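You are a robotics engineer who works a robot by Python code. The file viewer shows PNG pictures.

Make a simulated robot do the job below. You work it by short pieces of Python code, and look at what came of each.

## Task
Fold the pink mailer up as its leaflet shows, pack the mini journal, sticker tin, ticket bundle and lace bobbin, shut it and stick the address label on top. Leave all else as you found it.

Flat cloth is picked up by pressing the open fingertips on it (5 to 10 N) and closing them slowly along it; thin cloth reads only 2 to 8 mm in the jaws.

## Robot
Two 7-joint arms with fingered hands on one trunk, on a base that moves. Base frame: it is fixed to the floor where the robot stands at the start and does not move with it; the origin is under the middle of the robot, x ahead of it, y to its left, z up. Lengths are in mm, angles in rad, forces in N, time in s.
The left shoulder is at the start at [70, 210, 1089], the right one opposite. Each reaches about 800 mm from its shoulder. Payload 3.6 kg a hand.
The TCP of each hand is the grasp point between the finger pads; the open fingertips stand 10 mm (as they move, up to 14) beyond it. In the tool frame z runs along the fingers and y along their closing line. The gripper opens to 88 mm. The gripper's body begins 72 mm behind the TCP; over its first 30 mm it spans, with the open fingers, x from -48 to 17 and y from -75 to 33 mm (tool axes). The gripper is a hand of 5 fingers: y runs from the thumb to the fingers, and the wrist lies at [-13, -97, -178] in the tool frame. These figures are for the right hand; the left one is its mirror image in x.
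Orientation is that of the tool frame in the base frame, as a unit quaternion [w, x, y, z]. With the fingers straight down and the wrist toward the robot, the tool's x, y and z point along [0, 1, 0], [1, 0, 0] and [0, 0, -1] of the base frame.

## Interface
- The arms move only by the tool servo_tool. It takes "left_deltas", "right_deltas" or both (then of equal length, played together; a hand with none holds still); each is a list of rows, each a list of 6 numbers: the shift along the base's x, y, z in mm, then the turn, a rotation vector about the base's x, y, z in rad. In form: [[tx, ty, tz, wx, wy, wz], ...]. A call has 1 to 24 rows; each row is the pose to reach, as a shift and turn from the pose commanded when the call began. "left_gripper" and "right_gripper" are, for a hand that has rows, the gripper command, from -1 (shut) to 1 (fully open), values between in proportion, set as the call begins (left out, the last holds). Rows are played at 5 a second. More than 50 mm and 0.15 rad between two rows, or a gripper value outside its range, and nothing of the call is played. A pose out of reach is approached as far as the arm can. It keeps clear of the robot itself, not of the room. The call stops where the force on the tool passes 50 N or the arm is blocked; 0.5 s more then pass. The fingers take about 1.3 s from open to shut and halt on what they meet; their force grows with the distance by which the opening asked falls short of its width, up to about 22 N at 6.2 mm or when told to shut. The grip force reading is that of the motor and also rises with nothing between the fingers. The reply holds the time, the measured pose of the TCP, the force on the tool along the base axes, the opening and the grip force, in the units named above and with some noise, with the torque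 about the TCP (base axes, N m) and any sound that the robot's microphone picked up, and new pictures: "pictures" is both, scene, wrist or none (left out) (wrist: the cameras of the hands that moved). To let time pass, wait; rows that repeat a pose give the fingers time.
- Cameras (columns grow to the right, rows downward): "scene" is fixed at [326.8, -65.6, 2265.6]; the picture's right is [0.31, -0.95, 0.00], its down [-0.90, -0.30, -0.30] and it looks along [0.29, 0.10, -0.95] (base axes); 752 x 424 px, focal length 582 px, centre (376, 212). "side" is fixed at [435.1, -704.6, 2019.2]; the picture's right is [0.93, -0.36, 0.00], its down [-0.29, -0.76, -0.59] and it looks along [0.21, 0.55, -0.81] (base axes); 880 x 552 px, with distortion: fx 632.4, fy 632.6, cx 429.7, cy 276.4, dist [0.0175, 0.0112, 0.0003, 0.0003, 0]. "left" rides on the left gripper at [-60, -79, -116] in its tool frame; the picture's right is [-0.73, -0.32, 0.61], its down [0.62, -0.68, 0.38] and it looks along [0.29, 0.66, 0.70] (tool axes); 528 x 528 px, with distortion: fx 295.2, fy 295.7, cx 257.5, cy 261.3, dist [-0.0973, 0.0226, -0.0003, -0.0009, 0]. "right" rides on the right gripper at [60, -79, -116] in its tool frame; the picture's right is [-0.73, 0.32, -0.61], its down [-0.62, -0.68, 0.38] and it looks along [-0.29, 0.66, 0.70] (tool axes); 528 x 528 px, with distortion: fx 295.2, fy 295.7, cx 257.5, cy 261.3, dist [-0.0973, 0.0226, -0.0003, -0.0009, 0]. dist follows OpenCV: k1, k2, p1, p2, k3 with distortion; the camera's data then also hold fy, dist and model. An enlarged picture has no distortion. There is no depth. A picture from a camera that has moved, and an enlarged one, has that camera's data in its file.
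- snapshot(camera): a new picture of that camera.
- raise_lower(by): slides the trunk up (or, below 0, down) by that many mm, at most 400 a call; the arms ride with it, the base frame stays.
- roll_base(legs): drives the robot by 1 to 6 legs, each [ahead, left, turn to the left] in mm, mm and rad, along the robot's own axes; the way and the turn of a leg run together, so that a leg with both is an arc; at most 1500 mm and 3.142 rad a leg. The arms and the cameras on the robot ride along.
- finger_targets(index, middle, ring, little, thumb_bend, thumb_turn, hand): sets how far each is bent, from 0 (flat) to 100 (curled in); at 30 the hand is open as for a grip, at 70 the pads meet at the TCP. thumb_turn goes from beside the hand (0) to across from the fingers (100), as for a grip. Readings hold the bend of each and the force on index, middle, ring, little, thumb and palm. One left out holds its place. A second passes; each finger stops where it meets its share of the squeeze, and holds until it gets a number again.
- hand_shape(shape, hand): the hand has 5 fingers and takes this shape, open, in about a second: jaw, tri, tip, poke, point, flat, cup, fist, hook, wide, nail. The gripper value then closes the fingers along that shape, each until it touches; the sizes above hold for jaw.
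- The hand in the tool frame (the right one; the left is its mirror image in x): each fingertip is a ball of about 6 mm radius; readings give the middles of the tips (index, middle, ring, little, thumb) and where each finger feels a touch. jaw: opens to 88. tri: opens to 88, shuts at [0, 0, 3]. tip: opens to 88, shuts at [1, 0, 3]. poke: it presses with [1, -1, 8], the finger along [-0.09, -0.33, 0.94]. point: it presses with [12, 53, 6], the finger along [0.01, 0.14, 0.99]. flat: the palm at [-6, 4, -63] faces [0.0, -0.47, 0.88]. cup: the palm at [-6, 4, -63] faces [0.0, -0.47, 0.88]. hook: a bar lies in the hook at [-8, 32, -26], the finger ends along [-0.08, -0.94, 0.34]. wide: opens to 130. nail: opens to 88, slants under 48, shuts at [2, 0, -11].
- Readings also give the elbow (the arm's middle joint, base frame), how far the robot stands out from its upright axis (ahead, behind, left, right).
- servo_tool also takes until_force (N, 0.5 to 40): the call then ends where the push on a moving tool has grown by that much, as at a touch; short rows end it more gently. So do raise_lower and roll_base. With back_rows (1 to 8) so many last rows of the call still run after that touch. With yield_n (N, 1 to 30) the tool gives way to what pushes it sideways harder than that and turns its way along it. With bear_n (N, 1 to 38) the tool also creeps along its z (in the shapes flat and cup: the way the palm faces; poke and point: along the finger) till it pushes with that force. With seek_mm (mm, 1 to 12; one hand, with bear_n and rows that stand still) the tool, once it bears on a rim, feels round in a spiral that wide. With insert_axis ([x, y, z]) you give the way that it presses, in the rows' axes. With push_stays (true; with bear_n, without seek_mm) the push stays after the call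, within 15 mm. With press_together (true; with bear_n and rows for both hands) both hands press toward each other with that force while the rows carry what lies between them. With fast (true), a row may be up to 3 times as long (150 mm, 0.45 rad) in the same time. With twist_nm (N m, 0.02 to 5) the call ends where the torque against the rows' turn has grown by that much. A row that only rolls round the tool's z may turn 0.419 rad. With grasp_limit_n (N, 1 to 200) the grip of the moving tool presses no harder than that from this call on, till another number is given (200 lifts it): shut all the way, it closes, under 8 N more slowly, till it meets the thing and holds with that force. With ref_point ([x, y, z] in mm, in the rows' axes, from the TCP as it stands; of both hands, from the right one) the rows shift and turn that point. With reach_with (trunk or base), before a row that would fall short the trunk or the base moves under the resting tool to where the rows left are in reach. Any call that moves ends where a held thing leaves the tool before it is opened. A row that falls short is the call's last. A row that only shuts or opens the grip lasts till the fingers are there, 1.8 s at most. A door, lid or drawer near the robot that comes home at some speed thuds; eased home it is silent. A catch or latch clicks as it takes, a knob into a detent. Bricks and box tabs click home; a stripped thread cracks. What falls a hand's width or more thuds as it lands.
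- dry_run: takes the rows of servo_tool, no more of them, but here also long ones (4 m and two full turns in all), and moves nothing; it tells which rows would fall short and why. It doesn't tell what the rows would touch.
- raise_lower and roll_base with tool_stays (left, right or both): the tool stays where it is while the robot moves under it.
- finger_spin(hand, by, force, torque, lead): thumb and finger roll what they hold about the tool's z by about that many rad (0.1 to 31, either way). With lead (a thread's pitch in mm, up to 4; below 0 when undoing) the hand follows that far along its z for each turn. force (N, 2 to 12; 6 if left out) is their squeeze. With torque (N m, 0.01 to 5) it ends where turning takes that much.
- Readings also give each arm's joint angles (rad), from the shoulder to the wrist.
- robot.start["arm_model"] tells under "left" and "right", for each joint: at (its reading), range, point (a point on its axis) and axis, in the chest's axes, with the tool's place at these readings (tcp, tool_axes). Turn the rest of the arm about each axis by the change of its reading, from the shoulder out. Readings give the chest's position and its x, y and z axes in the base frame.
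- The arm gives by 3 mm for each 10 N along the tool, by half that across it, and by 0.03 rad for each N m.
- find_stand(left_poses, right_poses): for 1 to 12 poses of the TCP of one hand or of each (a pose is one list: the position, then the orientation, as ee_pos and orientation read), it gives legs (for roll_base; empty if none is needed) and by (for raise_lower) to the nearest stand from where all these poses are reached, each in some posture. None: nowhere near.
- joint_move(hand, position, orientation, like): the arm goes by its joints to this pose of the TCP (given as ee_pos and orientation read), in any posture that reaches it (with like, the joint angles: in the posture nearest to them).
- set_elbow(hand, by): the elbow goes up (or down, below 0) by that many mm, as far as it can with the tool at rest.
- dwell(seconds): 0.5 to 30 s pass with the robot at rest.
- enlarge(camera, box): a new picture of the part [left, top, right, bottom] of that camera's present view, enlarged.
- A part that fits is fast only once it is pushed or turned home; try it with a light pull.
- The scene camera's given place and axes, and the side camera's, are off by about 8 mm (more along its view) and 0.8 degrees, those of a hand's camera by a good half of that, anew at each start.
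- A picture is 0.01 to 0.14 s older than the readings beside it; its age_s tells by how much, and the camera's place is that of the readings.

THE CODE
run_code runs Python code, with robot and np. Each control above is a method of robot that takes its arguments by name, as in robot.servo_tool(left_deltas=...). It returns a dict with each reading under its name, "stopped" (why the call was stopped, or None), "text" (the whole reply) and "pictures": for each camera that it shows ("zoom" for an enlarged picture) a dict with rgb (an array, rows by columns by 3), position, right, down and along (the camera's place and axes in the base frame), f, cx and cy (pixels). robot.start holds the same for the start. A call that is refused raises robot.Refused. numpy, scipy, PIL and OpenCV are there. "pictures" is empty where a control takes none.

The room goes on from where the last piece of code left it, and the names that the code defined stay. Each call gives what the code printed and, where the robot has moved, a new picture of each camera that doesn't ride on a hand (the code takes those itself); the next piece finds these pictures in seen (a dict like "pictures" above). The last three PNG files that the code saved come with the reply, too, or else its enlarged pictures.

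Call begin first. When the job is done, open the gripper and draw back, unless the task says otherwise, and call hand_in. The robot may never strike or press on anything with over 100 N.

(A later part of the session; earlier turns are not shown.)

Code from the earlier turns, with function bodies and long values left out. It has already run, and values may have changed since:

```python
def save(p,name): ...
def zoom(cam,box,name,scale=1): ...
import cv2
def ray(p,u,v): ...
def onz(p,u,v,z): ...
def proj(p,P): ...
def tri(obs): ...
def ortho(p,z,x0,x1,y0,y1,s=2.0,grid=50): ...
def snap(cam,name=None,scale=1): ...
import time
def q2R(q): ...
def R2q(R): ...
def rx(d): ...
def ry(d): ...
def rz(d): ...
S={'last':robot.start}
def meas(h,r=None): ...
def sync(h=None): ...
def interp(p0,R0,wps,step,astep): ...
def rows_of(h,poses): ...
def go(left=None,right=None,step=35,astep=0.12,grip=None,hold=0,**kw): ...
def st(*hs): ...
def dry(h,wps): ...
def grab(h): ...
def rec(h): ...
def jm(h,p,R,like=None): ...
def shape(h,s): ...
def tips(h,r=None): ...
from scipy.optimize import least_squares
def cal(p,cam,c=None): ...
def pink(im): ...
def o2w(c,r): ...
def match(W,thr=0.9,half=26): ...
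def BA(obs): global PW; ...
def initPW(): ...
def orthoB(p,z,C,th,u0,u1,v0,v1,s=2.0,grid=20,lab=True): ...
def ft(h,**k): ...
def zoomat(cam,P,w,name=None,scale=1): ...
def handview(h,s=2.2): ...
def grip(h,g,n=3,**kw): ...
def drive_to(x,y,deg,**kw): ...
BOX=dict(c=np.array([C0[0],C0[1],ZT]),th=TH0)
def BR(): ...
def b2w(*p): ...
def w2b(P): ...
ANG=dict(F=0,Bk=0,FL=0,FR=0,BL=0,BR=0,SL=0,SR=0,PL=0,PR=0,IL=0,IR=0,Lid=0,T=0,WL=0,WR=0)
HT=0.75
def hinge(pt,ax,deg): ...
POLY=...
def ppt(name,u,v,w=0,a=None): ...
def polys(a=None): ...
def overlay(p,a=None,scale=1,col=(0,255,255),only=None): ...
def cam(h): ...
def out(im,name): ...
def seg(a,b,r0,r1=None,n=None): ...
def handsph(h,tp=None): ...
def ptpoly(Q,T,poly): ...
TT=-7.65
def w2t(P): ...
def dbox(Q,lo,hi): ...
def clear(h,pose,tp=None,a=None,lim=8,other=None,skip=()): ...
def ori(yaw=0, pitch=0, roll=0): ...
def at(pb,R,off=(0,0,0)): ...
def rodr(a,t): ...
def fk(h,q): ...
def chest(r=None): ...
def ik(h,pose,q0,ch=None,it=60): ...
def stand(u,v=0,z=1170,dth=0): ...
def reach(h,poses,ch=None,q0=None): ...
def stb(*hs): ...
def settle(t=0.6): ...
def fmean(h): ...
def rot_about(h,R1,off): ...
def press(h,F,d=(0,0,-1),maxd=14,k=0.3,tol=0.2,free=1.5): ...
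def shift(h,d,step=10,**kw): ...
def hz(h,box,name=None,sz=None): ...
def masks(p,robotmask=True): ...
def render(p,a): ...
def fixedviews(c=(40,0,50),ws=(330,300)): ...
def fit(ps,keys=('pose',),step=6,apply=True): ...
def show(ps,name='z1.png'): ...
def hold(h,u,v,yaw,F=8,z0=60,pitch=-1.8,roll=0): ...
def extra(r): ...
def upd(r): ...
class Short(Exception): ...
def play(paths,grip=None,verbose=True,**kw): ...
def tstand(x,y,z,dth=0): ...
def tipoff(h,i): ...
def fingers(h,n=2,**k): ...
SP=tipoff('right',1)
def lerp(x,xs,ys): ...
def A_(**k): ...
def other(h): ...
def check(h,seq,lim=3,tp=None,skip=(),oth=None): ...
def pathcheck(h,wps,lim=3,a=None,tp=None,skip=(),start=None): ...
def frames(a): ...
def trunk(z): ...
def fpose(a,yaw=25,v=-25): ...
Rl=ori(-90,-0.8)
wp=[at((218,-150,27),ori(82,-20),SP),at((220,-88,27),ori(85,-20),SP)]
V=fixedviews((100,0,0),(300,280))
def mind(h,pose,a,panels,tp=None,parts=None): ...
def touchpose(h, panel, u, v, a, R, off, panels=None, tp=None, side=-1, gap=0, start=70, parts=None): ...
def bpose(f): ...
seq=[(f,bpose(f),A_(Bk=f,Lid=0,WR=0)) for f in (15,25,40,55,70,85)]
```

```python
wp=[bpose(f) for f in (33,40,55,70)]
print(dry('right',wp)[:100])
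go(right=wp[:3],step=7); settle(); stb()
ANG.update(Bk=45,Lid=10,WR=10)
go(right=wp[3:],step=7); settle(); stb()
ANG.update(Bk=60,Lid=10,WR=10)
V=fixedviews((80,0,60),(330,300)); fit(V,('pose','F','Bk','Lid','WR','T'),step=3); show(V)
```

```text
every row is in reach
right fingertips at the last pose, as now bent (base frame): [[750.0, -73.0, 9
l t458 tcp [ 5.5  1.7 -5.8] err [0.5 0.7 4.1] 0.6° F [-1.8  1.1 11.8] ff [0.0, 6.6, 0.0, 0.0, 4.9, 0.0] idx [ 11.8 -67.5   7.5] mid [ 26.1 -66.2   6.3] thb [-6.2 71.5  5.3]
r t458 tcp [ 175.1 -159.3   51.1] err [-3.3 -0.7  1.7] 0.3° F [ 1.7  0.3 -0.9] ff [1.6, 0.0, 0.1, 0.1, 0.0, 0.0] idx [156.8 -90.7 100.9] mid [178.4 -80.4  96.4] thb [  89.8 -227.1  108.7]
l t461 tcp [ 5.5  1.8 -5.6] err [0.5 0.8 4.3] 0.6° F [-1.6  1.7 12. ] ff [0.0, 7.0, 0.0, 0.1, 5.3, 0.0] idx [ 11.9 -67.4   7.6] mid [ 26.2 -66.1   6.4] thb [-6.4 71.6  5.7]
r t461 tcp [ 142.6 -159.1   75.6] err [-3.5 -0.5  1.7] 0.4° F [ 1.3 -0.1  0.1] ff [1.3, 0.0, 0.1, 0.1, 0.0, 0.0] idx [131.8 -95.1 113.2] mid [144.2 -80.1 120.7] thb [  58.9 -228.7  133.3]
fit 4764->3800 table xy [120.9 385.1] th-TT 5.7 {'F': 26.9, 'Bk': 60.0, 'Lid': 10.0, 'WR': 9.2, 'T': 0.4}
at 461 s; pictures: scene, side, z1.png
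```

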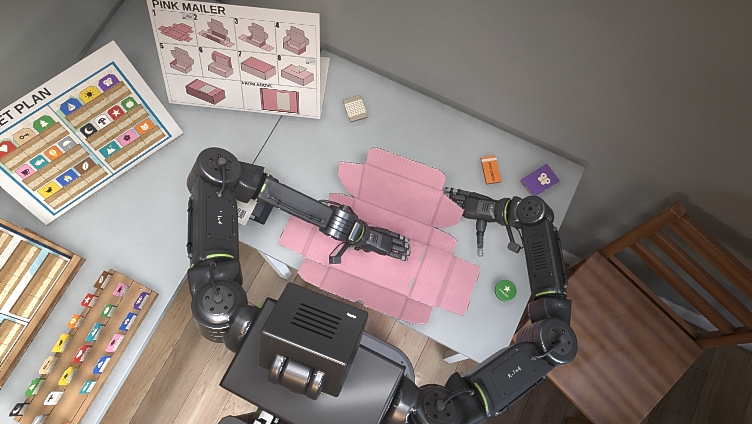

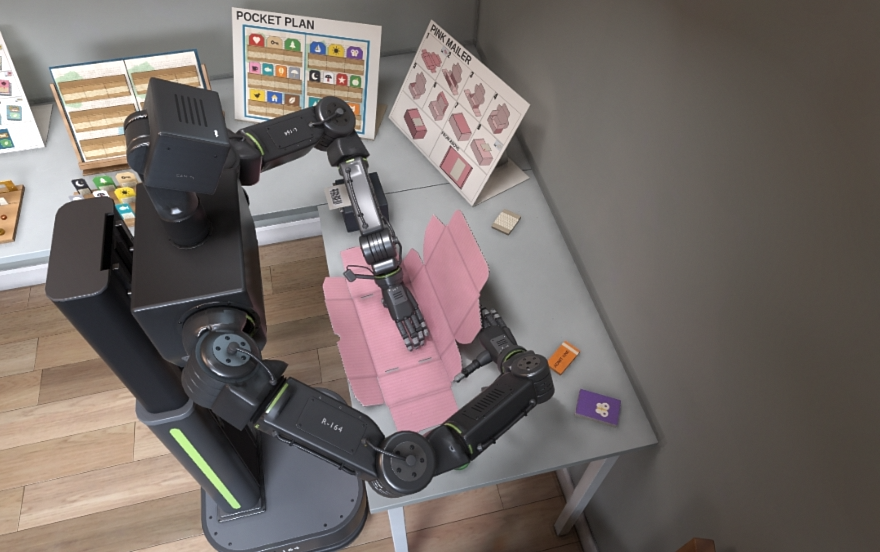

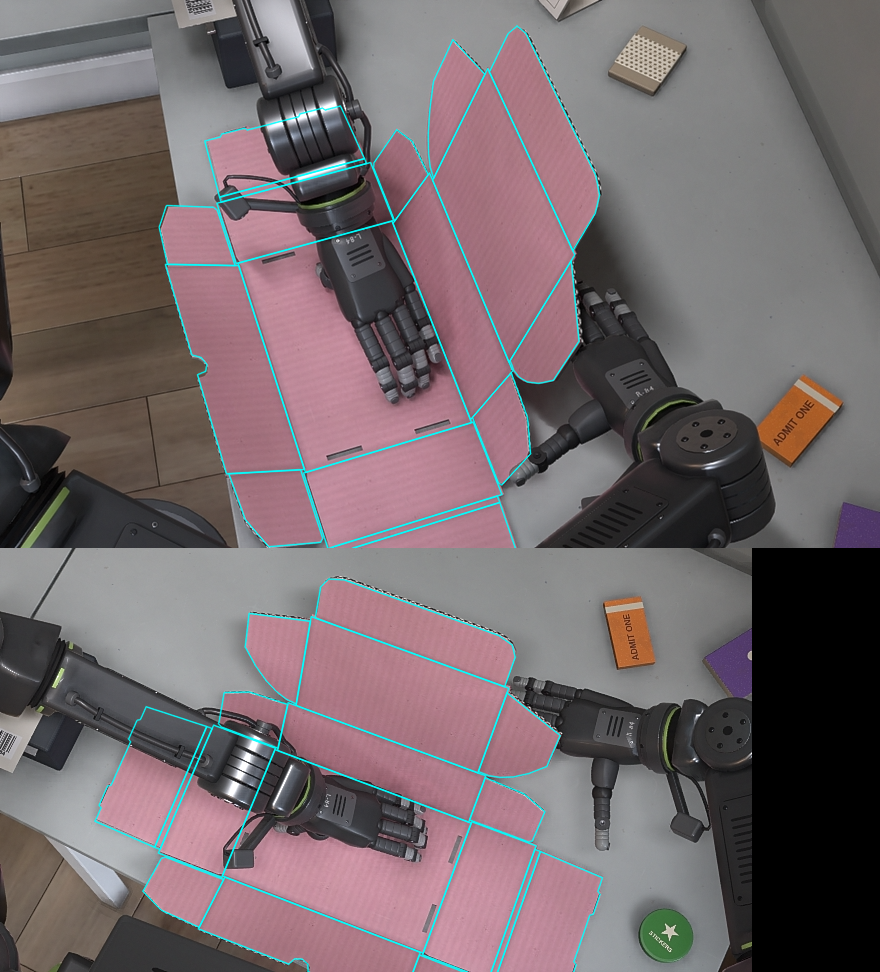

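```python
aa=A_(Bk=117,Lid=10,WR=10)
def holdpose(h,u,v,yaw,pitch,roll,z=7,tp=None):
    R=ori(yaw,pitch,roll); T=np.array(tp if tp is not None else S['last'][h+'_fingertips']); low=(T@R.T)[:,2].min()
    return at((u,v,z-low),R)
for u,v,yaw,roll in ((-30,15,-80,0),(-30,15,-90,15),(-30,15,-90,25),(-30,15,-90,-15),(-30,15,-90,-25),(-25,20,-70,-15),(-25,20,-65,-25)):
    ps=holdpose('left',u,v,yaw,-0.8,roll); T=w2b(ps[0]+np.array(S['last']['left_fingertips'])@ps[1].T)
    print(u,v,yaw,roll,reach('left',[ps])[0],np.round(T[[0,1,4]]).tolist(),clear('left',ps,a=aa,lim=18,skip=('base','table')))
def bpose(f):
    R=ori(float(lerp(f,[15,60],[85,95])),-20); a=A_(Bk=f,Lid=8,WR=6)
    return touchpose('right','Lid',float(lerp(f,[50,90],[210,190])),-75,a,R,SP,['Lid','WR','Bk','BR'])
print(dry('right',[bpose(f) for f in (60,75,90,105,116)])[:300]); print([np.round(w2b(p+R@SP)) for p,R in [bpose(f) for f in (60,75,90,105,116)]])
```

```text
-30 15 -80 0 [(0, 0.37)] [[-23.0, -54.0, 8.0], [-9.0, -53.0, 7.0], [-42.0, 85.0, 7.0]] {'little-Lid': 15.0, 'thumb-SL': 17.5, 'palm-Lid': 4.6, 'wrist-Lid': -31.5, 'wrist-T': -26.4, 'wrist-WL': -42.6}
-30 15 -90 15 [(0, 0.3)] [[-39.0, -54.0, 7.0], [-24.0, -56.0, 9.0], [-33.0, 86.0, 7.0]] {'thumb-SL': 16.5, 'palm-Lid': 16.5, 'wrist-Lid': -24.6, 'wrist-T': -22.9, 'wrist-WL': -24.3}
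-30 15 -90 25 [(0, 0.24)] [[-40.0, -54.0, 7.0], [-27.0, -56.0, 12.0], [-35.0, 86.0, 8.0]] {'thumb-SL': 16.8, 'wrist-Lid': 2.1, 'wrist-T': -0.5, 'wrist-WL': 4.6}
-30 15 -90 -15 [(0, 0.59)] [[-32.0, -54.0, 12.0], [-18.0, -56.0, 7.0], [-27.0, 86.0, 10.0]] {'little-Bk': 10.4, 'little-Lid': 7.6, 'thumb-SL': 17.2, 'palm-Bk': 5.7, 'palm-Lid': -15.5, 'wrist-Lid': -23.2, 'wrist-WL': -14.1, 'cam-Lid': -4.7, 'cam-WL': 7.8}
-30 15 -90 -25 [(0, 0.6)] [[-29.0, -54.0, 17.0], [-17.0, -56.0, 10.0], [-25.0, 86.0, 14.0]] {'ring-Bk': 13.4, 'ring-Lid': 11.6, 'little-Bk': 2.3, 'little-Lid': 2.5, 'thumb-Lid': 9.8, 'palm-Bk': -7.0, 'palm-Lid': -14.1, 'wrist-Bk': 13.1, 'wrist-Lid': -10.2, 'wrist-WL': -4.6, 'cam-Lid': -9.8, 'cam-T': 13.6, 'cam-WL': -10.4}
-25 20 -70 -15 [(0, 0.46)] [[-3.0, -46.0, 12.0], [10.0, -42.0, 7.0], [-46.0, 88.0, 10.0]] {'middle-Lid': 17.7, 'ring-Bk': 12.3, 'ring-Lid': 9.6, 'little-Bk': 1.2, 'little-Lid': 1.1, 'thumb-SL': 15.5, 'palm-Bk': 1.4, 'palm-Lid': -6.1, 'palm-WL': 6.3, 'wrist-Lid': -34.6, 'wrist-T': 6.8, 'wrist-WL': -34.4, 'cam-Lid': 9.6, 'cam-WL': 12.4}
-25 20 -65 -25 [(0, 0.52)] [[5.0, -43.0, 17.0], [17.0, -38.0, 10.0], [-50.0, 86.0, 14.0]] {'index-Lid': 16.6, 'middle-Bk': 11.3, 'middle-Lid': 9.1, 'ring-Bk': 3.7, 'ring-Lid': 3.5, 'little-Bk': -4.7, 'little-Lid': -1.3, 'thumb-F': 17.8, 'thumb-Lid': 15.8, 'palm-Bk': -4.2, 'palm-Lid': -8.7, 'palm-WL': -2.8, 'wrist-Lid': -27.3, 'wrist-WL': -32.7, 'cam-Lid': -1.0, 'cam-T': 17.4, 'cam-WL': -0.6}
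every row is in reach
right fingertips at the last pose, as now bent (base frame): [[649.0, -68.0, 914.0], [658.0, -55.0, 918.0], [676.0, -62.0, 919.0], [695.0, -81.0, 925.0], [567.0, -201.0, 930.0]]
[array([154., -75., 111.]), array([117., -75., 121.]), array([ 86., -75., 122.]), array([ 55., -75., 122.]), array([ 32., -75., 116.])]
at 461 s; pictures: scene, side
```

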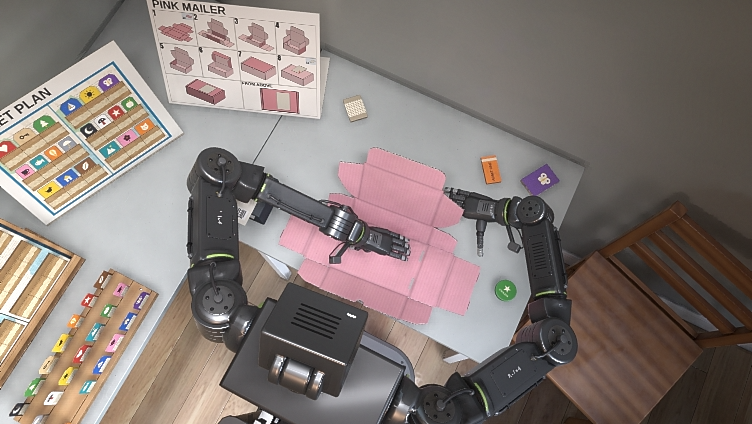

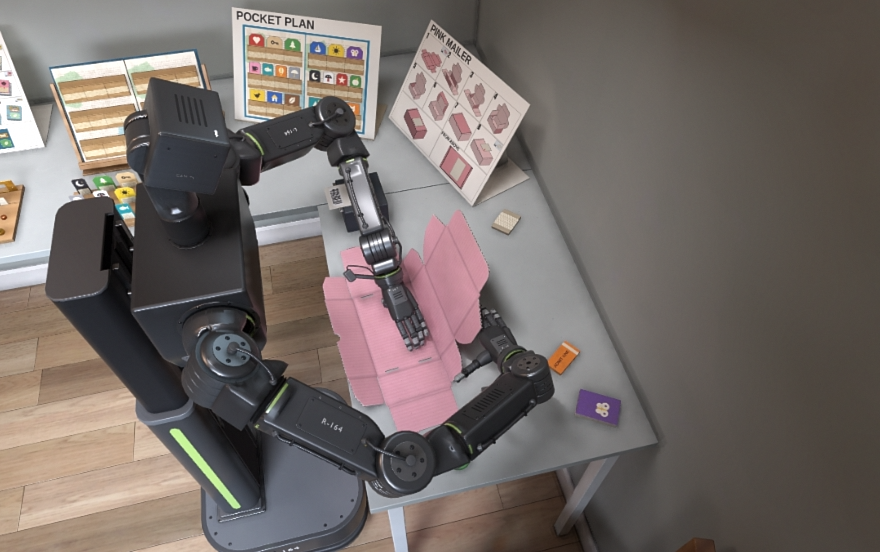

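```python
ps=holdpose('left',-30,70,-88,-0.8,25); print(reach('left',[ps])[0],clear('left',ps,a=aa,lim=18,skip=('base','table')))
go(right=[bpose(45),bpose(28)],step=7); settle(); stb('right')
ANG.update(Bk=38,Lid=4,WR=3)
V=fixedviews((80,0,60),(330,300)); fit(V,('pose','F','Bk','Lid','WR'),step=3)
shift('left',(0,0,25),step=8)
go(left=holdpose('left',-30,70,-88,-0.8,25,z=30)); go(left=holdpose('left',-30,70,-88,-0.8,25,z=12),step=9); print(press('left',11)); stb('left'); show(V)
```

```text
[(0, 0.19)] {'thumb-SL': 0.6, 'wrist-WL': 17.2}
r t465 tcp [ 198.1 -153.2   -3.5] err [-2.9 -0.5  1.7] 0.6° F [0.1 0.1 0.4] ff [0.0, 0.0, 0.0, 0.1, 0.1, 0.0] idx [189.5 -82.9  43.7] mid [208.9 -74.8  41.3] thb [ 106.4 -212.    54.1]
fit 12330->2869 table xy [121.7 384.8] th-TT 5.7 {'F': 25.8, 'Bk': 32.0, 'Lid': 2.9, 'WR': 3.0}
8.9
l t476 tcp [-30.6  70.9  -4.6] err [-0.6  0.9  3.2] 0.2° F [-0.6 -0.5  8.9] ff [4.0, 0.0, 0.1, 0.0, 5.1, 0.1] idx [-37.7  -0.3   5.9] mid [-24.2   0.6  11. ] thb [-37.  142.    7.1]
at 476 s; pictures: scene, side, z1.png
```

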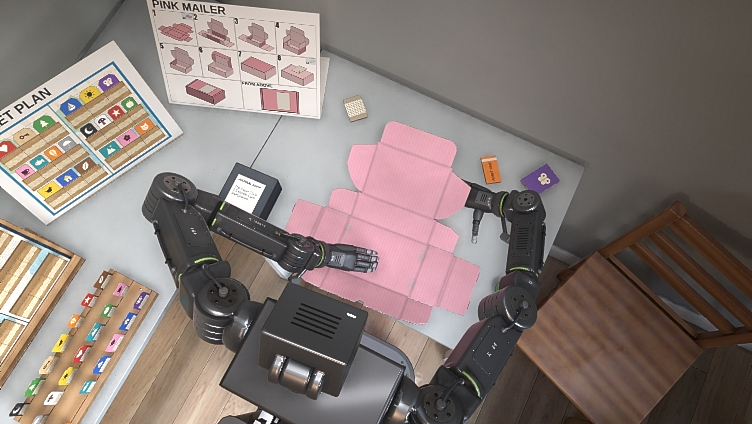

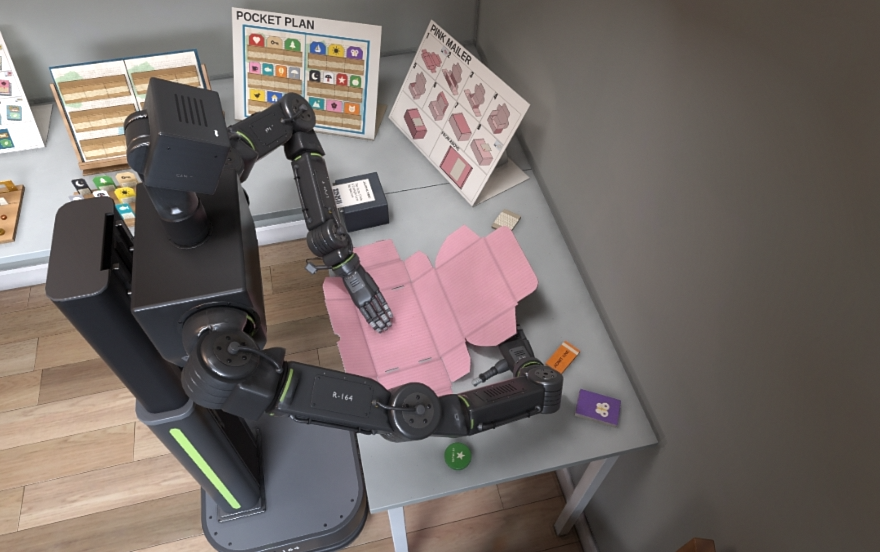

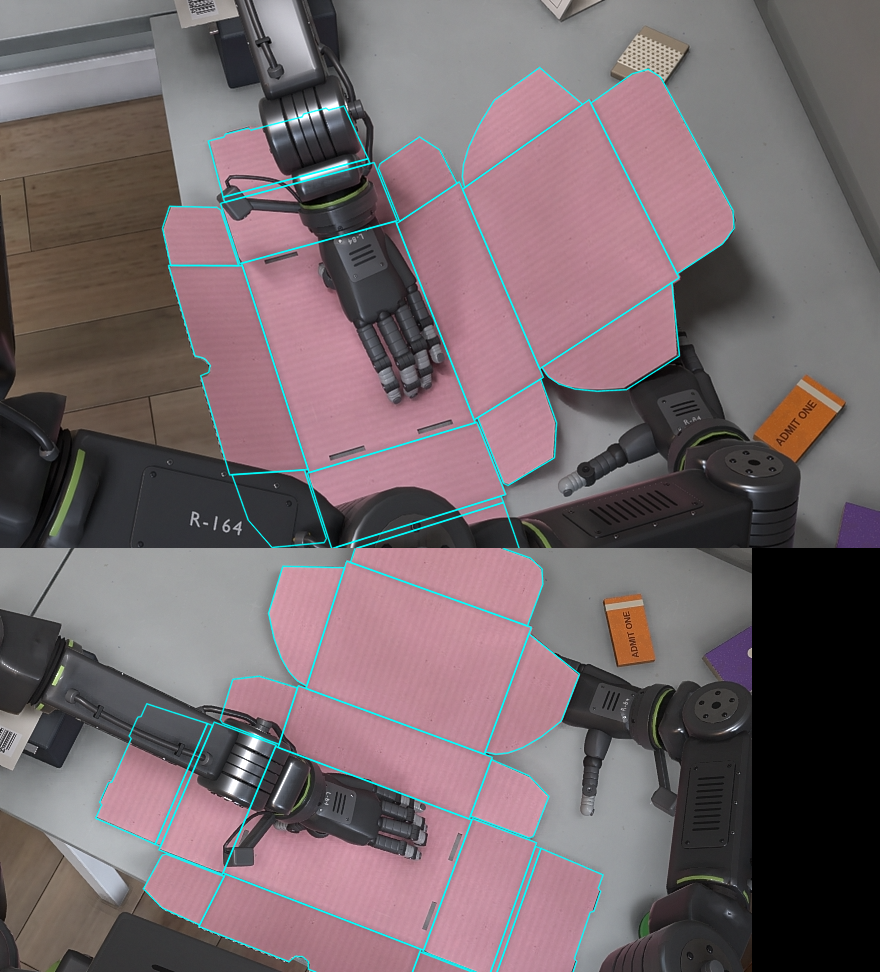

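```python
go(right=[bpose(f) for f in (40,55,70,85)],step=8); settle(); stb()
go(right=[bpose(f) for f in (95,105,114)],step=6); settle(); stb()
ANG.update(Bk=112,Lid=9,WR=5)
V=fixedviews((20,0,90),(330,300)); fit(V,('pose','Bk','Lid','WR'),step=3); show(V)
```

```text
l t482 tcp [-30.3  69.8  -4.9] err [-0.3 -0.2  2.9] 0.4° F [ 0.1 -1.1  9.7] ff [5.1, 0.0, 0.0, 0.0, 4.4, 0.1] idx [-38.7   0.    6.3] mid [-24.   -0.4  10.8] thb [-38.3 141.6   6.6]
r t482 tcp [  95.3 -154.    78. ] err [-2.8 -0.4  0.3] 0.4° F [1.3 0.1 0.6] ff [1.5, 0.1, 0.0, 0.0, 0.0, 0.0] idx [ 75.5 -86.3 122.8] mid [ 97.  -75.  123.1] thb [  11.6 -223.4  135.9]
l t486 tcp [-30.4  70.1  -4.7] err [-0.4  0.1  3.1] 0.4° F [-0.3  0.2 10. ] ff [5.1, 0.0, 0.0, 0.1, 4.4, 0.1] idx [-39.   -0.5   5.2] mid [-24.1  -0.1  11.1] thb [-38.4 141.9   6.6]
r t486 tcp [  34.4 -153.    74.5] err [-2.1  0.6 -0. ] 0.3° F [ 1. -0.  0.] ff [1.0, 0.0, 0.0, 0.0, 0.0, 0.0] idx [ 16.9 -82.2 130.6] mid [ 36.3 -73.8 119.9] thb [ -49.3 -222.6  132.2]
fit 5515->3987 table xy [120.9 384.7] th-TT 5.1 {'Bk': 116.1, 'Lid': 13.1, 'WR': 5.0}
at 487 s; pictures: scene, side, z1.png
```

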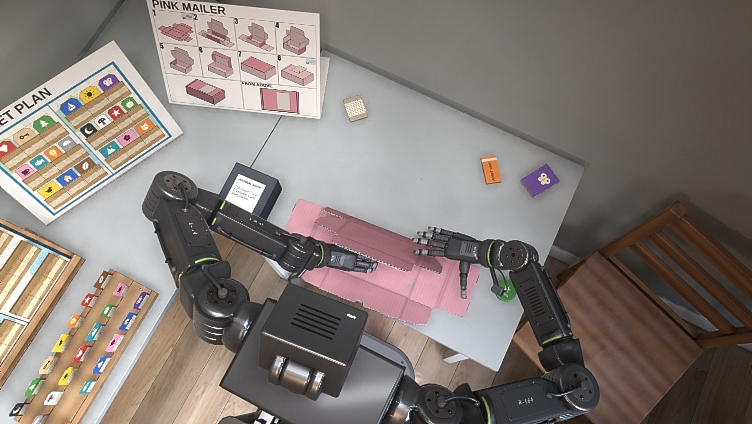

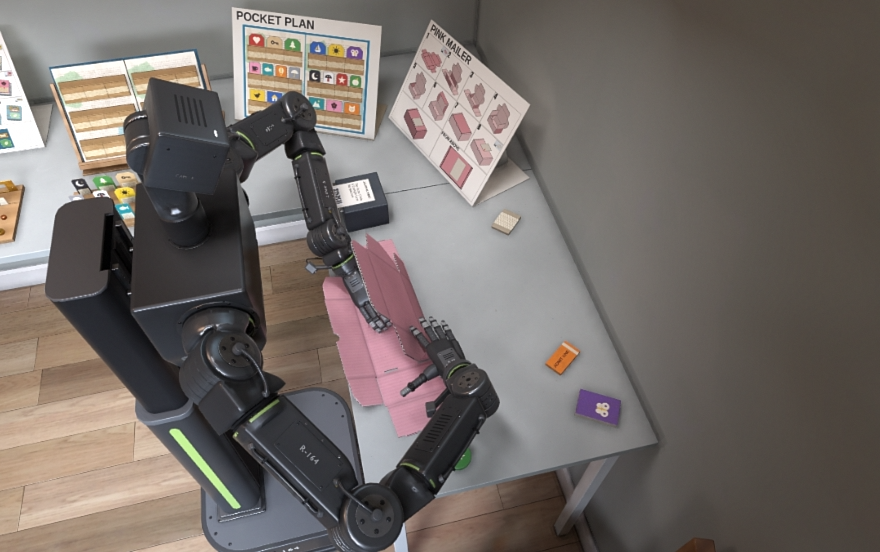

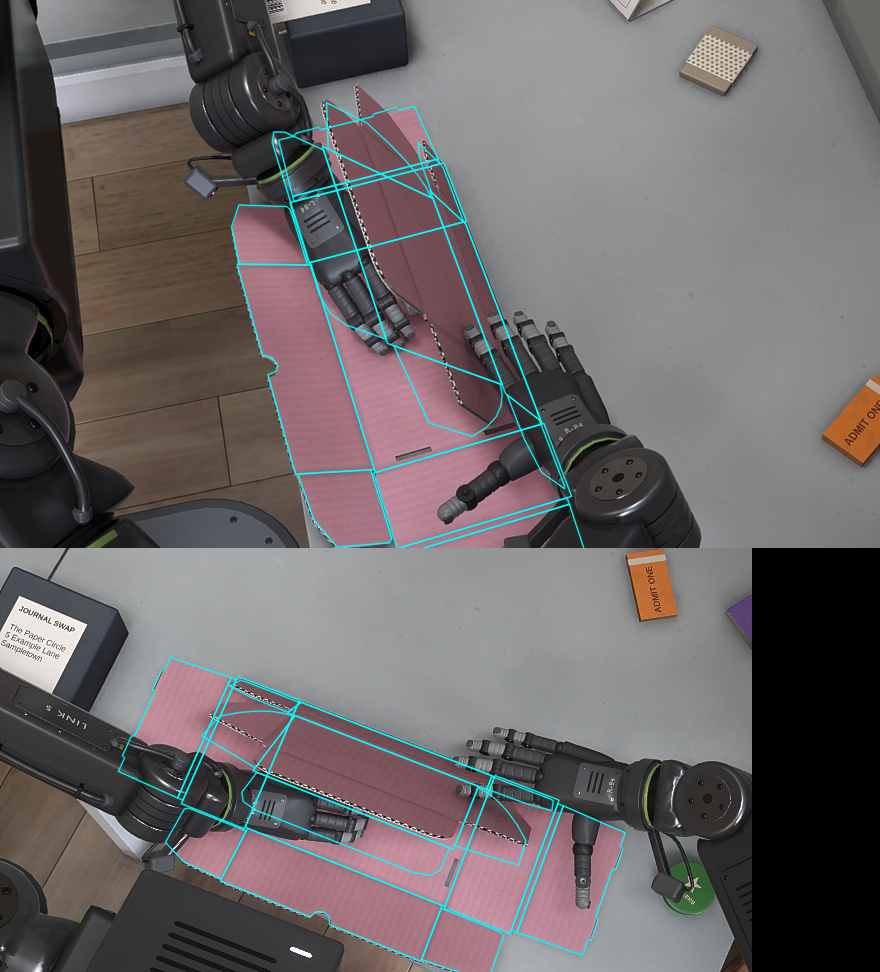

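```python
def edge_samples(ds=4.0):
    E={}
    for k,P in POLY.items():
        P=np.array(P,float); L=[];D=[]
        for i in range(len(P)):
            a,b=P[i],P[(i+1)%len(P)]; n=max(1,int(np.linalg.norm(b-a)/ds)); t=(np.arange(n)[:,None]+.5)/n
            L.append(a+(b-a)*t); D.append(np.tile((b-a)/np.linalg.norm(b-a),(n,1)))
        E[k]=(np.concatenate(L),np.concatenate(D))
    return E
ES=edge_samples(); ES2=edge_samples(1.5)
def inpoly(xy,poly):
    P=np.array(poly,float); B_=np.roll(P,-1,0); d=B_-P; x=xy[:,0:1]; y=xy[:,1:2]
    return (((P[:,1]>y)!=(B_[:,1]>y))&(x<P[:,0]+(y-P[:,1])*d[:,0]/np.where(d[:,1]==0,1e-9,d[:,1]))).sum(1)%2==1
def model_pts(a,E):
    T=frames(a); Q=[];D=[]
    for k,(L,d) in E.items():
        Q.append(np.c_[L,np.full(len(L),HT)]@T[k][:3,:3].T+T[k][:3,3]); D.append(d@T[k][:3,:2].T)
    return np.concatenate(Q),np.concatenate(D),T
def visible(Q,T,p):
    o=w2b(p['position']); vis=np.ones(len(Q),bool)
    for k in POLY:
        Ri=T[k][:3,:3]; lo=(o-T[k][:3,3])@Ri; L=(Q-T[k][:3,3])@Ri; zo=lo[2]-HT; z=L[:,2]-HT
        m=(z*zo<0)&(abs(z)>0.6); t=zo/(zo-z[m]); X=lo[:2]+(L[m,:2]-lo[:2])*t[:,None]
        idx=np.where(m)[0]; vis[idx[inpoly(X,POLY[k])]]=False
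    W=b2w(Q); q=W-p['position']; zc=q@p['along']
    return vis&(zc>10)&(np.linalg.norm(q,axis=1)<2*zc)
def overlay(p,a=None,scale=1,col=(0,255,255),only=None):
    im=np.ascontiguousarray(np.asarray(p['rgb']).astype('uint8')).copy()
    if scale!=1: im=cv2.resize(im,None,fx=scale,fy=scale,interpolation=cv2.INTER_CUBIC)
    Q,D,T=model_pts(a or ANG,ES2); v=visible(Q,T,p); uv=(proj(p,b2w(Q[v]))+.5)*scale-.5
    for x,y in np.round(uv).astype(int):
        if 0<=x<im.shape[1] and 0<=y<im.shape[0]: im[y,x]=col; im[y,min(x+1,im.shape[1]-1)]=col
    return im
from scipy.ndimage import map_coordinates
def edgefields(p):
    pk,valid=masks(p); g=np.log(np.asarray(p['rgb']).astype('float32')+15); F={}
    near=cv2.dilate((pk>0.5).astype('uint8'),np.ones((9,9),'uint8')).astype('float32')
    g=cv2.GaussianBlur(g,(0,0),1.1); gx=cv2.Sobel(g,cv2.CV_32F,1,0)/8; gy=cv2.Sobel(g,cv2.CV_32F,0,1)/8
    J=np.stack([(gx*gx).sum(-1),(gx*gy).sum(-1),(gy*gy).sum(-1)],-1); m=J[...,0]+J[...,2]
    rm=masks_robot(p)
    J*=(near*rm/(m+0.0009))[...,None]
    for s in (6,3,1): F[s]=cv2.GaussianBlur(J,(0,0),s)*(s**0.7)
    return F,pk,valid
def masks_robot(p):
    q=dict(p); q['rgb']=np.full_like(p['rgb'],200); return masks(q)[1]
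def efit(ps,keys=('pose',),step=4,sig=(6,3,1),wsil=1.0,quiet=False):
    Fs=[edgefields(p) for p in ps]; c0=BOX['c'].copy(); t0=BOX['th']; a0=dict(ANG); ks=[k for k in keys if k!='pose']; hp='pose' in keys
    def setx(x):
        a=dict(a0); i=0
        if hp: BOX['c']=c0+[x[0]*.5,x[1]*.5,0]; BOX['th']=t0+x[2]*0.2; i=3
        for j,k in enumerate(ks): a[k]=a0[k]+x[i+j]
        return a
    def f(x,s):
        a=setx(x); Q,D,T=model_pts(a,ES); W=b2w(Q); W2=b2w(Q+D); c=0
        for p,(F,pk,valid) in zip(ps,Fs):
            v=visible(Q,T,p); uv=proj(p,W[v]); d=proj(p,W2[v])-uv; ln=np.linalg.norm(d,axis=1)+1e-6; d/=ln[:,None]
            J=[map_coordinates(F[s][...,i],[uv[:,1],uv[:,0]],order=1,cval=0) for i in range(3)]
            nn=J[0]*d[:,1]**2-2*J[1]*d[:,0]*d[:,1]+J[2]*d[:,0]**2; tt=J[0]+J[2]-nn
            c-=float(((nn-tt)*np.minimum(ln,2.5)).sum())
            if wsil: c+=wsil*float((np.abs(render(p,a)-pk)*valid).sum())/(12*s)
        return c
    n=len(ks)+3*hp; x=np.zeros(n)
    for s in sig:
        best=f(x,s); stp=step*min(1,s/4)
        while stp>0.15*s+0.1:
            imp=False
            for i in range(n):
                for sg in (1,-1):
                    moved=False
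                    while True:
                        y=x.copy(); y[i]+=sg*stp; c=f(y,s)
                        if c<best-1e-6: x,best,imp,moved=y,c,True,True
                        else: break
                    if moved: break
            if not imp: stp/=2
    ANG.update(setx(x))
    if not quiet: print('efit %.0f'%best,'table xy',np.round(w2t(BOX['c'])[:2],1),'th-TT %.1f'%(BOX['th']-TT),{k:round(float(ANG[k]),1) for k in ks})
ANG.update(Bk=112,Lid=3,WR=5,T=0); t=time.time()
efit(V,('pose','Bk','Lid','WR','T','F')); print(time.time()-t); show(V)
```

```text
efit -582 table xy [121.6 385.3] th-TT 5.2 {'Bk': 110.0, 'Lid': 8.2, 'WR': 9.8, 'T': -7.5, 'F': 23.2}
9.384642124176025
at 487 s; pictures: z1.png
```

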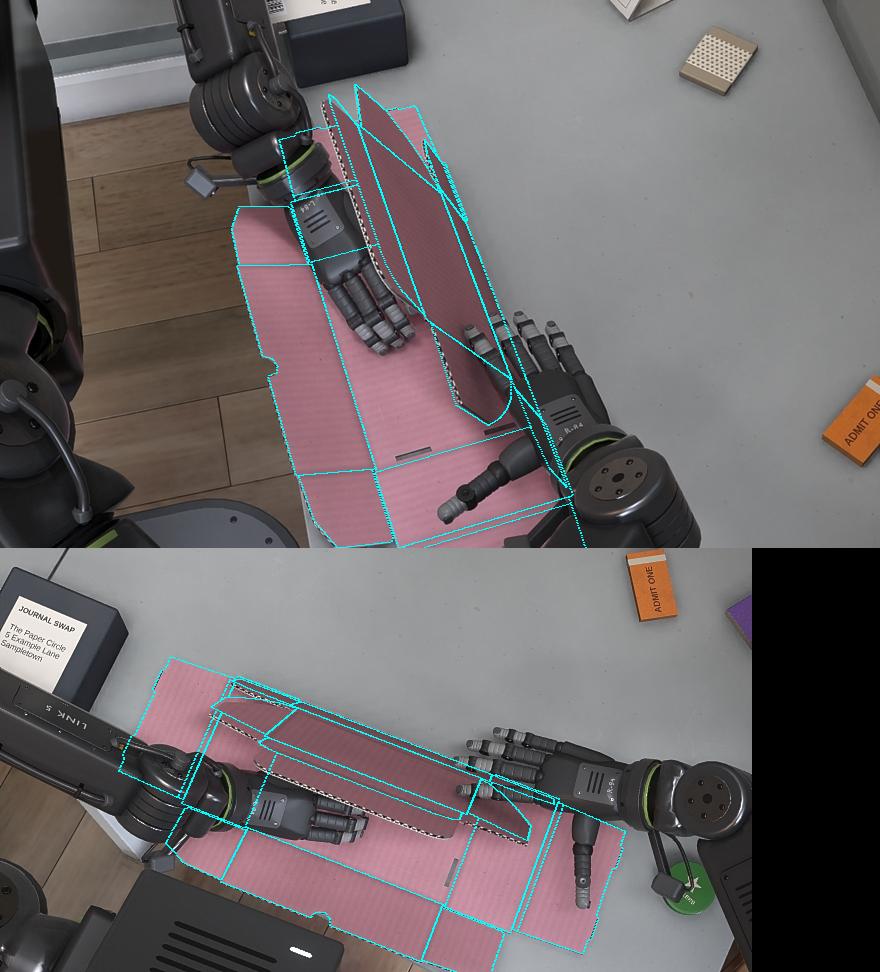

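```python
z1=zoomat('side',b2w(10,0,150),190); z2=zoomat('scene',b2w(10,0,150),190)
out(np.vstack([cv2.resize(z1['rgb'],None,fx=1.5,fy=1.5,interpolation=cv2.INTER_CUBIC)]),'z1.png'); out(cv2.resize(z2['rgb'],None,fx=1.5,fy=1.5,interpolation=cv2.INTER_CUBIC),'z2.png')
for n,u,v in (('WL',254,157),('WR',254,-157),('T',345,73),('T',345,-73),('BL',123.5,172.5),('T',281,-95)):
    P=b2w(ppt(n,u,v)); print(n,np.round(w2b(P)),np.round(proj(z1,P)*1.5),np.round(proj(z2,P)*1.5))
```

```text
WL [ -6. 157. 166.] [471.  16.] [177. 203.]
WR [ -15. -156.  161.] [734. 854.] [926. 520.]
T [-41.  73. 249.] [406.  70.] [330. 310.]
T [-41. -73. 249.] [542. 465.] [709. 457.]
BL [ 54. 173.  50.] [652. 161.] [226. 140.]
T [-18. -95. 189.] [654. 626.] [777. 456.]
at 487 s; pictures: z1.png, z2.png
```

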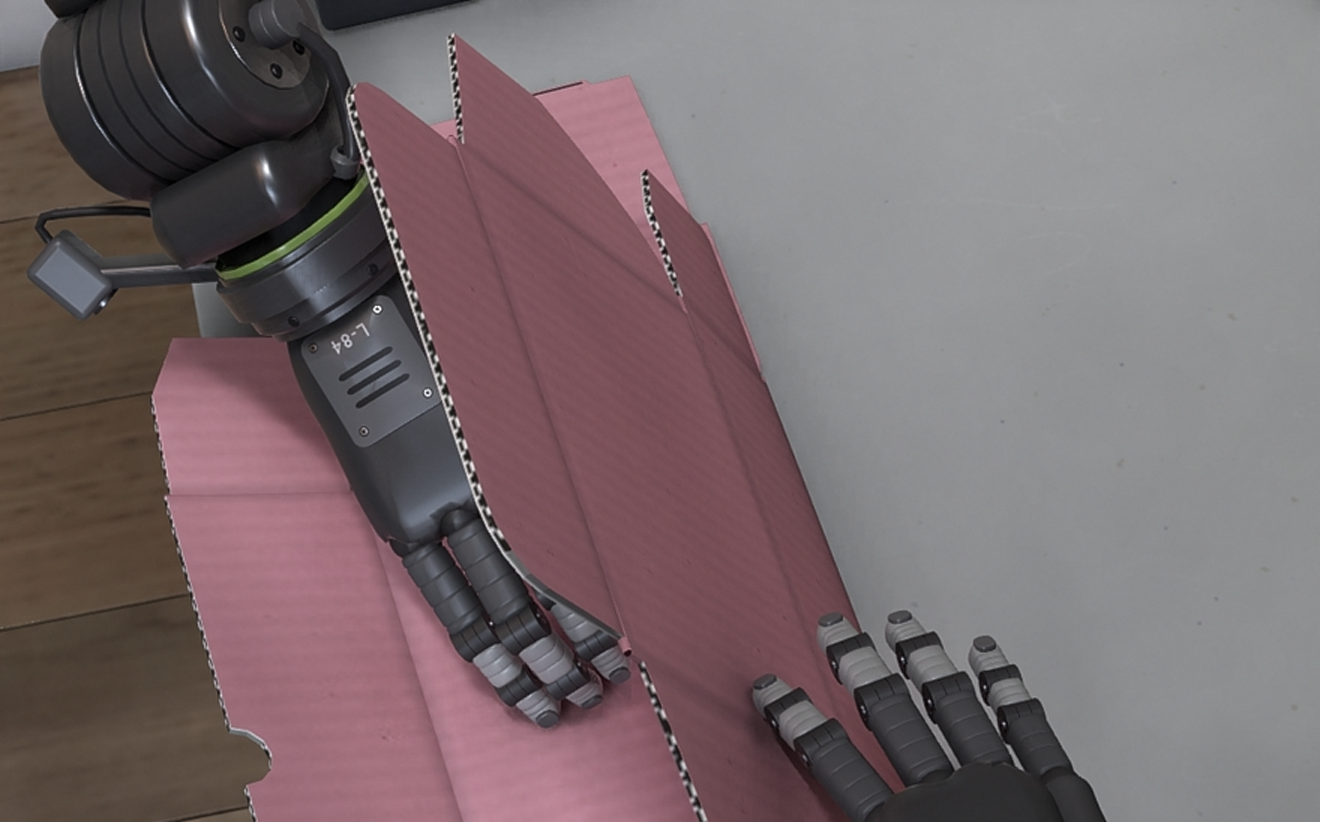

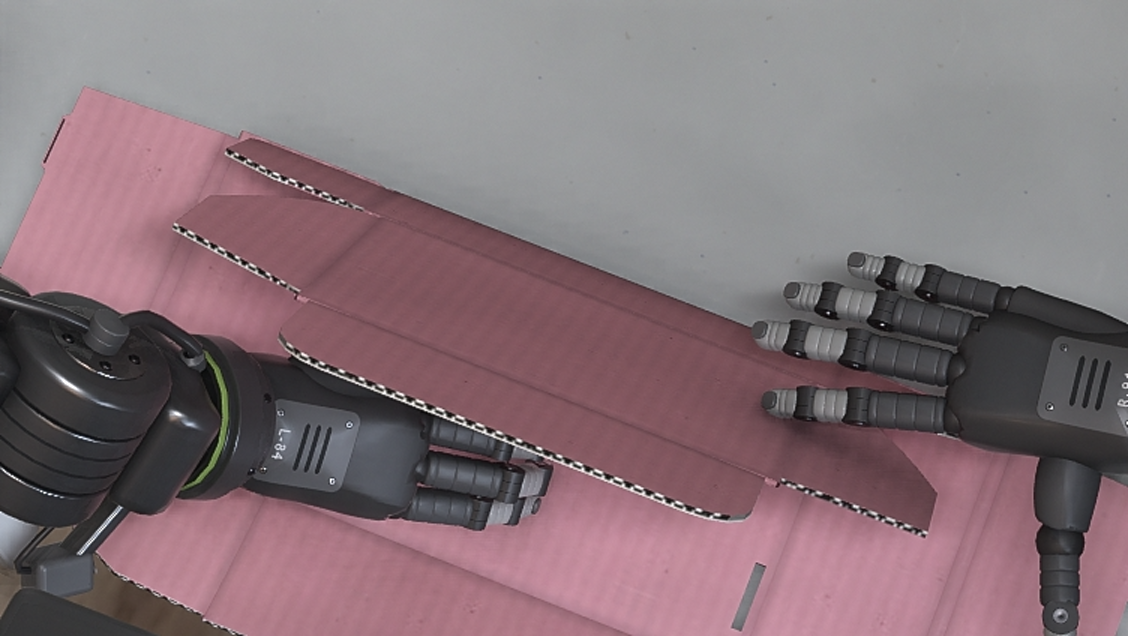

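```python
def pfit(obs,keys):
    c0=BOX['c'].copy(); t0=BOX['th']; a0=dict(ANG); ks=[k for k in keys if k!='pose']; hp='pose' in keys
    def setx(x):
        a=dict(a0); i=0
        if hp: BOX['c']=c0+[x[0],x[1],0]; BOX['th']=t0+x[2]*0.3; i=3
        for j,k in enumerate(ks): a[k]=a0[k]+x[i+j]
        return a
    def f(x):
        a=setx(x); r=[]
        for p,s,(n,u,v),px in obs:
            P=b2w(ppt(n,u,v,0,a)); r+=list(((proj(p,P)+.5)*s-.5-np.array(px))/s*np.linalg.norm(P-p['position'])/p['f'])
        return np.r_[r,x*0.02]
    s=least_squares(f,np.zeros(len(ks)+3*hp)); ANG.update(setx(s.x))
    print('pfit res mm',np.round(s.fun[:2*len(obs)],1),'table xy',np.round(w2t(BOX['c'])[:2],1),'th-TT %.1f'%(BOX['th']-TT),{k:round(float(ANG[k]),1) for k in ks})
ANG['T']=0
pfit([(z1,1.5,('WL',254,157),(452,36)),(z1,1.5,('BL',123.5,172.5),(645,172)),(z1,1.5,('Lid',281,-97),(627,652)),(z2,1.5,('WL',254,157),(174,228)),(z2,1.5,('WR',254,-157),(925,536)),(z2,1.5,('BL',123.5,172.5),(226,151)),(z2,1.5,('Lid',281,-97),(775,484)),(z2,1.5,('Lid',281,97),(297,297))],('Bk','Lid','WR','WL'))
go(right=[bpose(f) for f in (100,85,70)],step=7); settle(1); stb('right')
ANG.update(Bk=91,Lid=3,WR=3)
V=fixedviews((40,0,110),(300,260)); efit(V,('pose','Bk','Lid','WR'),step=3); show(V)
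```

```text
pfit res mm [-1.7 -1.6 -1.1 -1.9 -0.4 -0.9 -1.6 -1.1 -1.  -0.5 -1.4 -0.8 -0.7 -0.4 -0.9  0.1] table xy [121.6 385.3] th-TT 5.2 {'Bk': 114.3, 'Lid': 6.0, 'WR': 6.4, 'WL': -0.1}
r t492 tcp [ 131.9 -153.9   72.3] err [-1.7 -0.3 -0.3] 0.4° F [ 0.  -0.1  0.1] ff [0.0, 0.0, 0.0, 0.1, 0.1, 0.1] idx [115.9 -85.  119.3] mid [133.9 -74.8 117.9] thb [  48.3 -223.6  130. ]
efit 333 table xy [121.5 384.5] th-TT 5.1 {'Bk': 100.6, 'Lid': -30.9, 'WR': -8.1}
at 492 s; pictures: scene, side, z1.png
```

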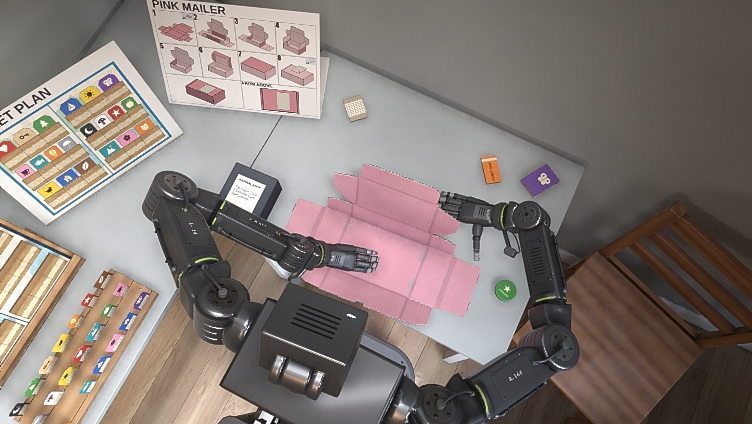

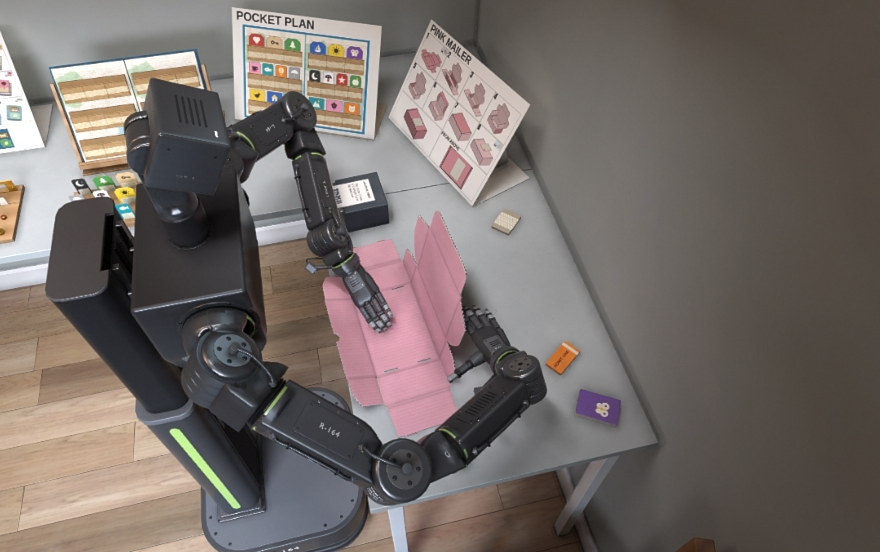

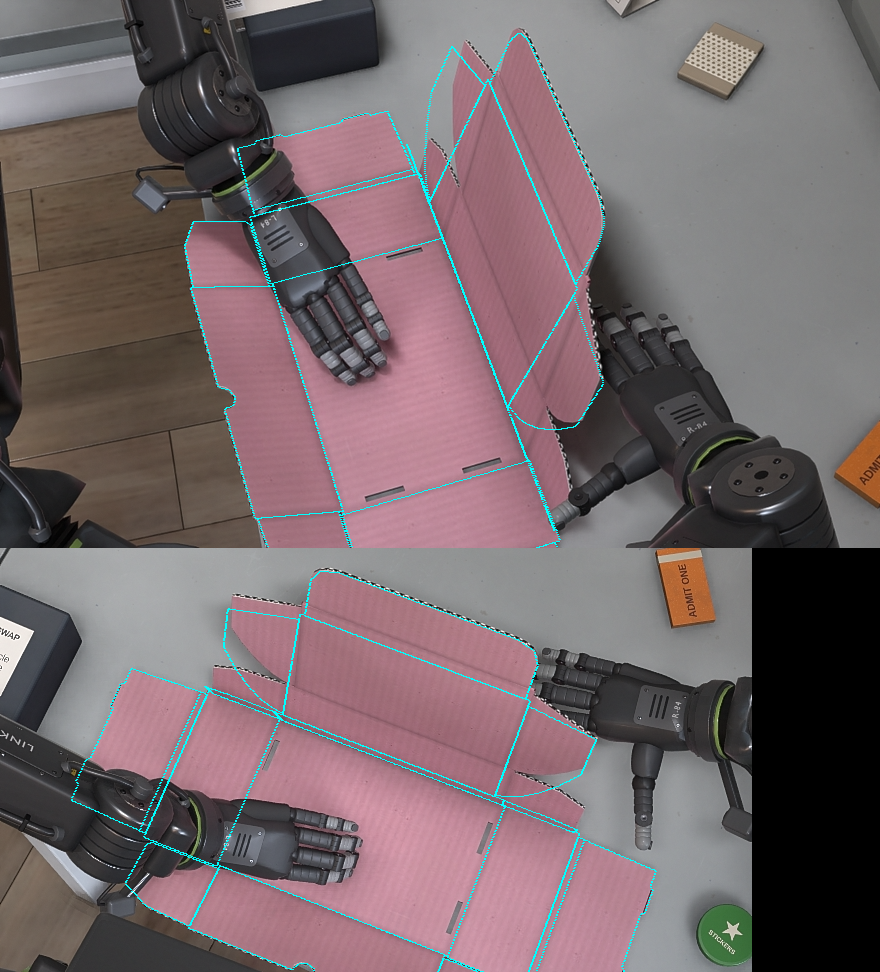

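```python
ANG.update(Bk=77,Lid=1,WR=2); efit(V,('Bk','Lid','WR'),step=2)
go(right=[bpose(f) for f in (60,50)],step=7); settle(1); stb('right')
V=fixedviews((40,0,110),(300,260)); efit(V,('pose','Bk','Lid','WR'),step=2); show(V)
settle(10); V=fixedviews((40,0,110),(300,260)); efit(V,('Bk','Lid','F'),step=2)
```

```text
efit -810 table xy [121.5 384.5] th-TT 5.1 {'Bk': 78.0, 'Lid': 0.8, 'WR': 5.2}
r t494 tcp [ 173.5 -153.6   50. ] err [-1.1 -0.1 -0.2] 0.2° F [0.1 0.2 0.3] ff [0.0, 0.0, 0.0, 0.1, 0.0, 0.0] idx [160.2 -85.1  97.2] mid [178.4 -74.5  95.5] thb [  86.9 -219.8  107.4]
efit -821 table xy [121.5 384.5] th-TT 5.2 {'Bk': 78.0, 'Lid': 0.8, 'WR': 5.0}
efit -819 table xy [121.5 384.5] th-TT 5.2 {'Bk': 78.0, 'Lid': 0.8, 'F': 23.8}
at 504 s; pictures: scene, side, z1.png
```

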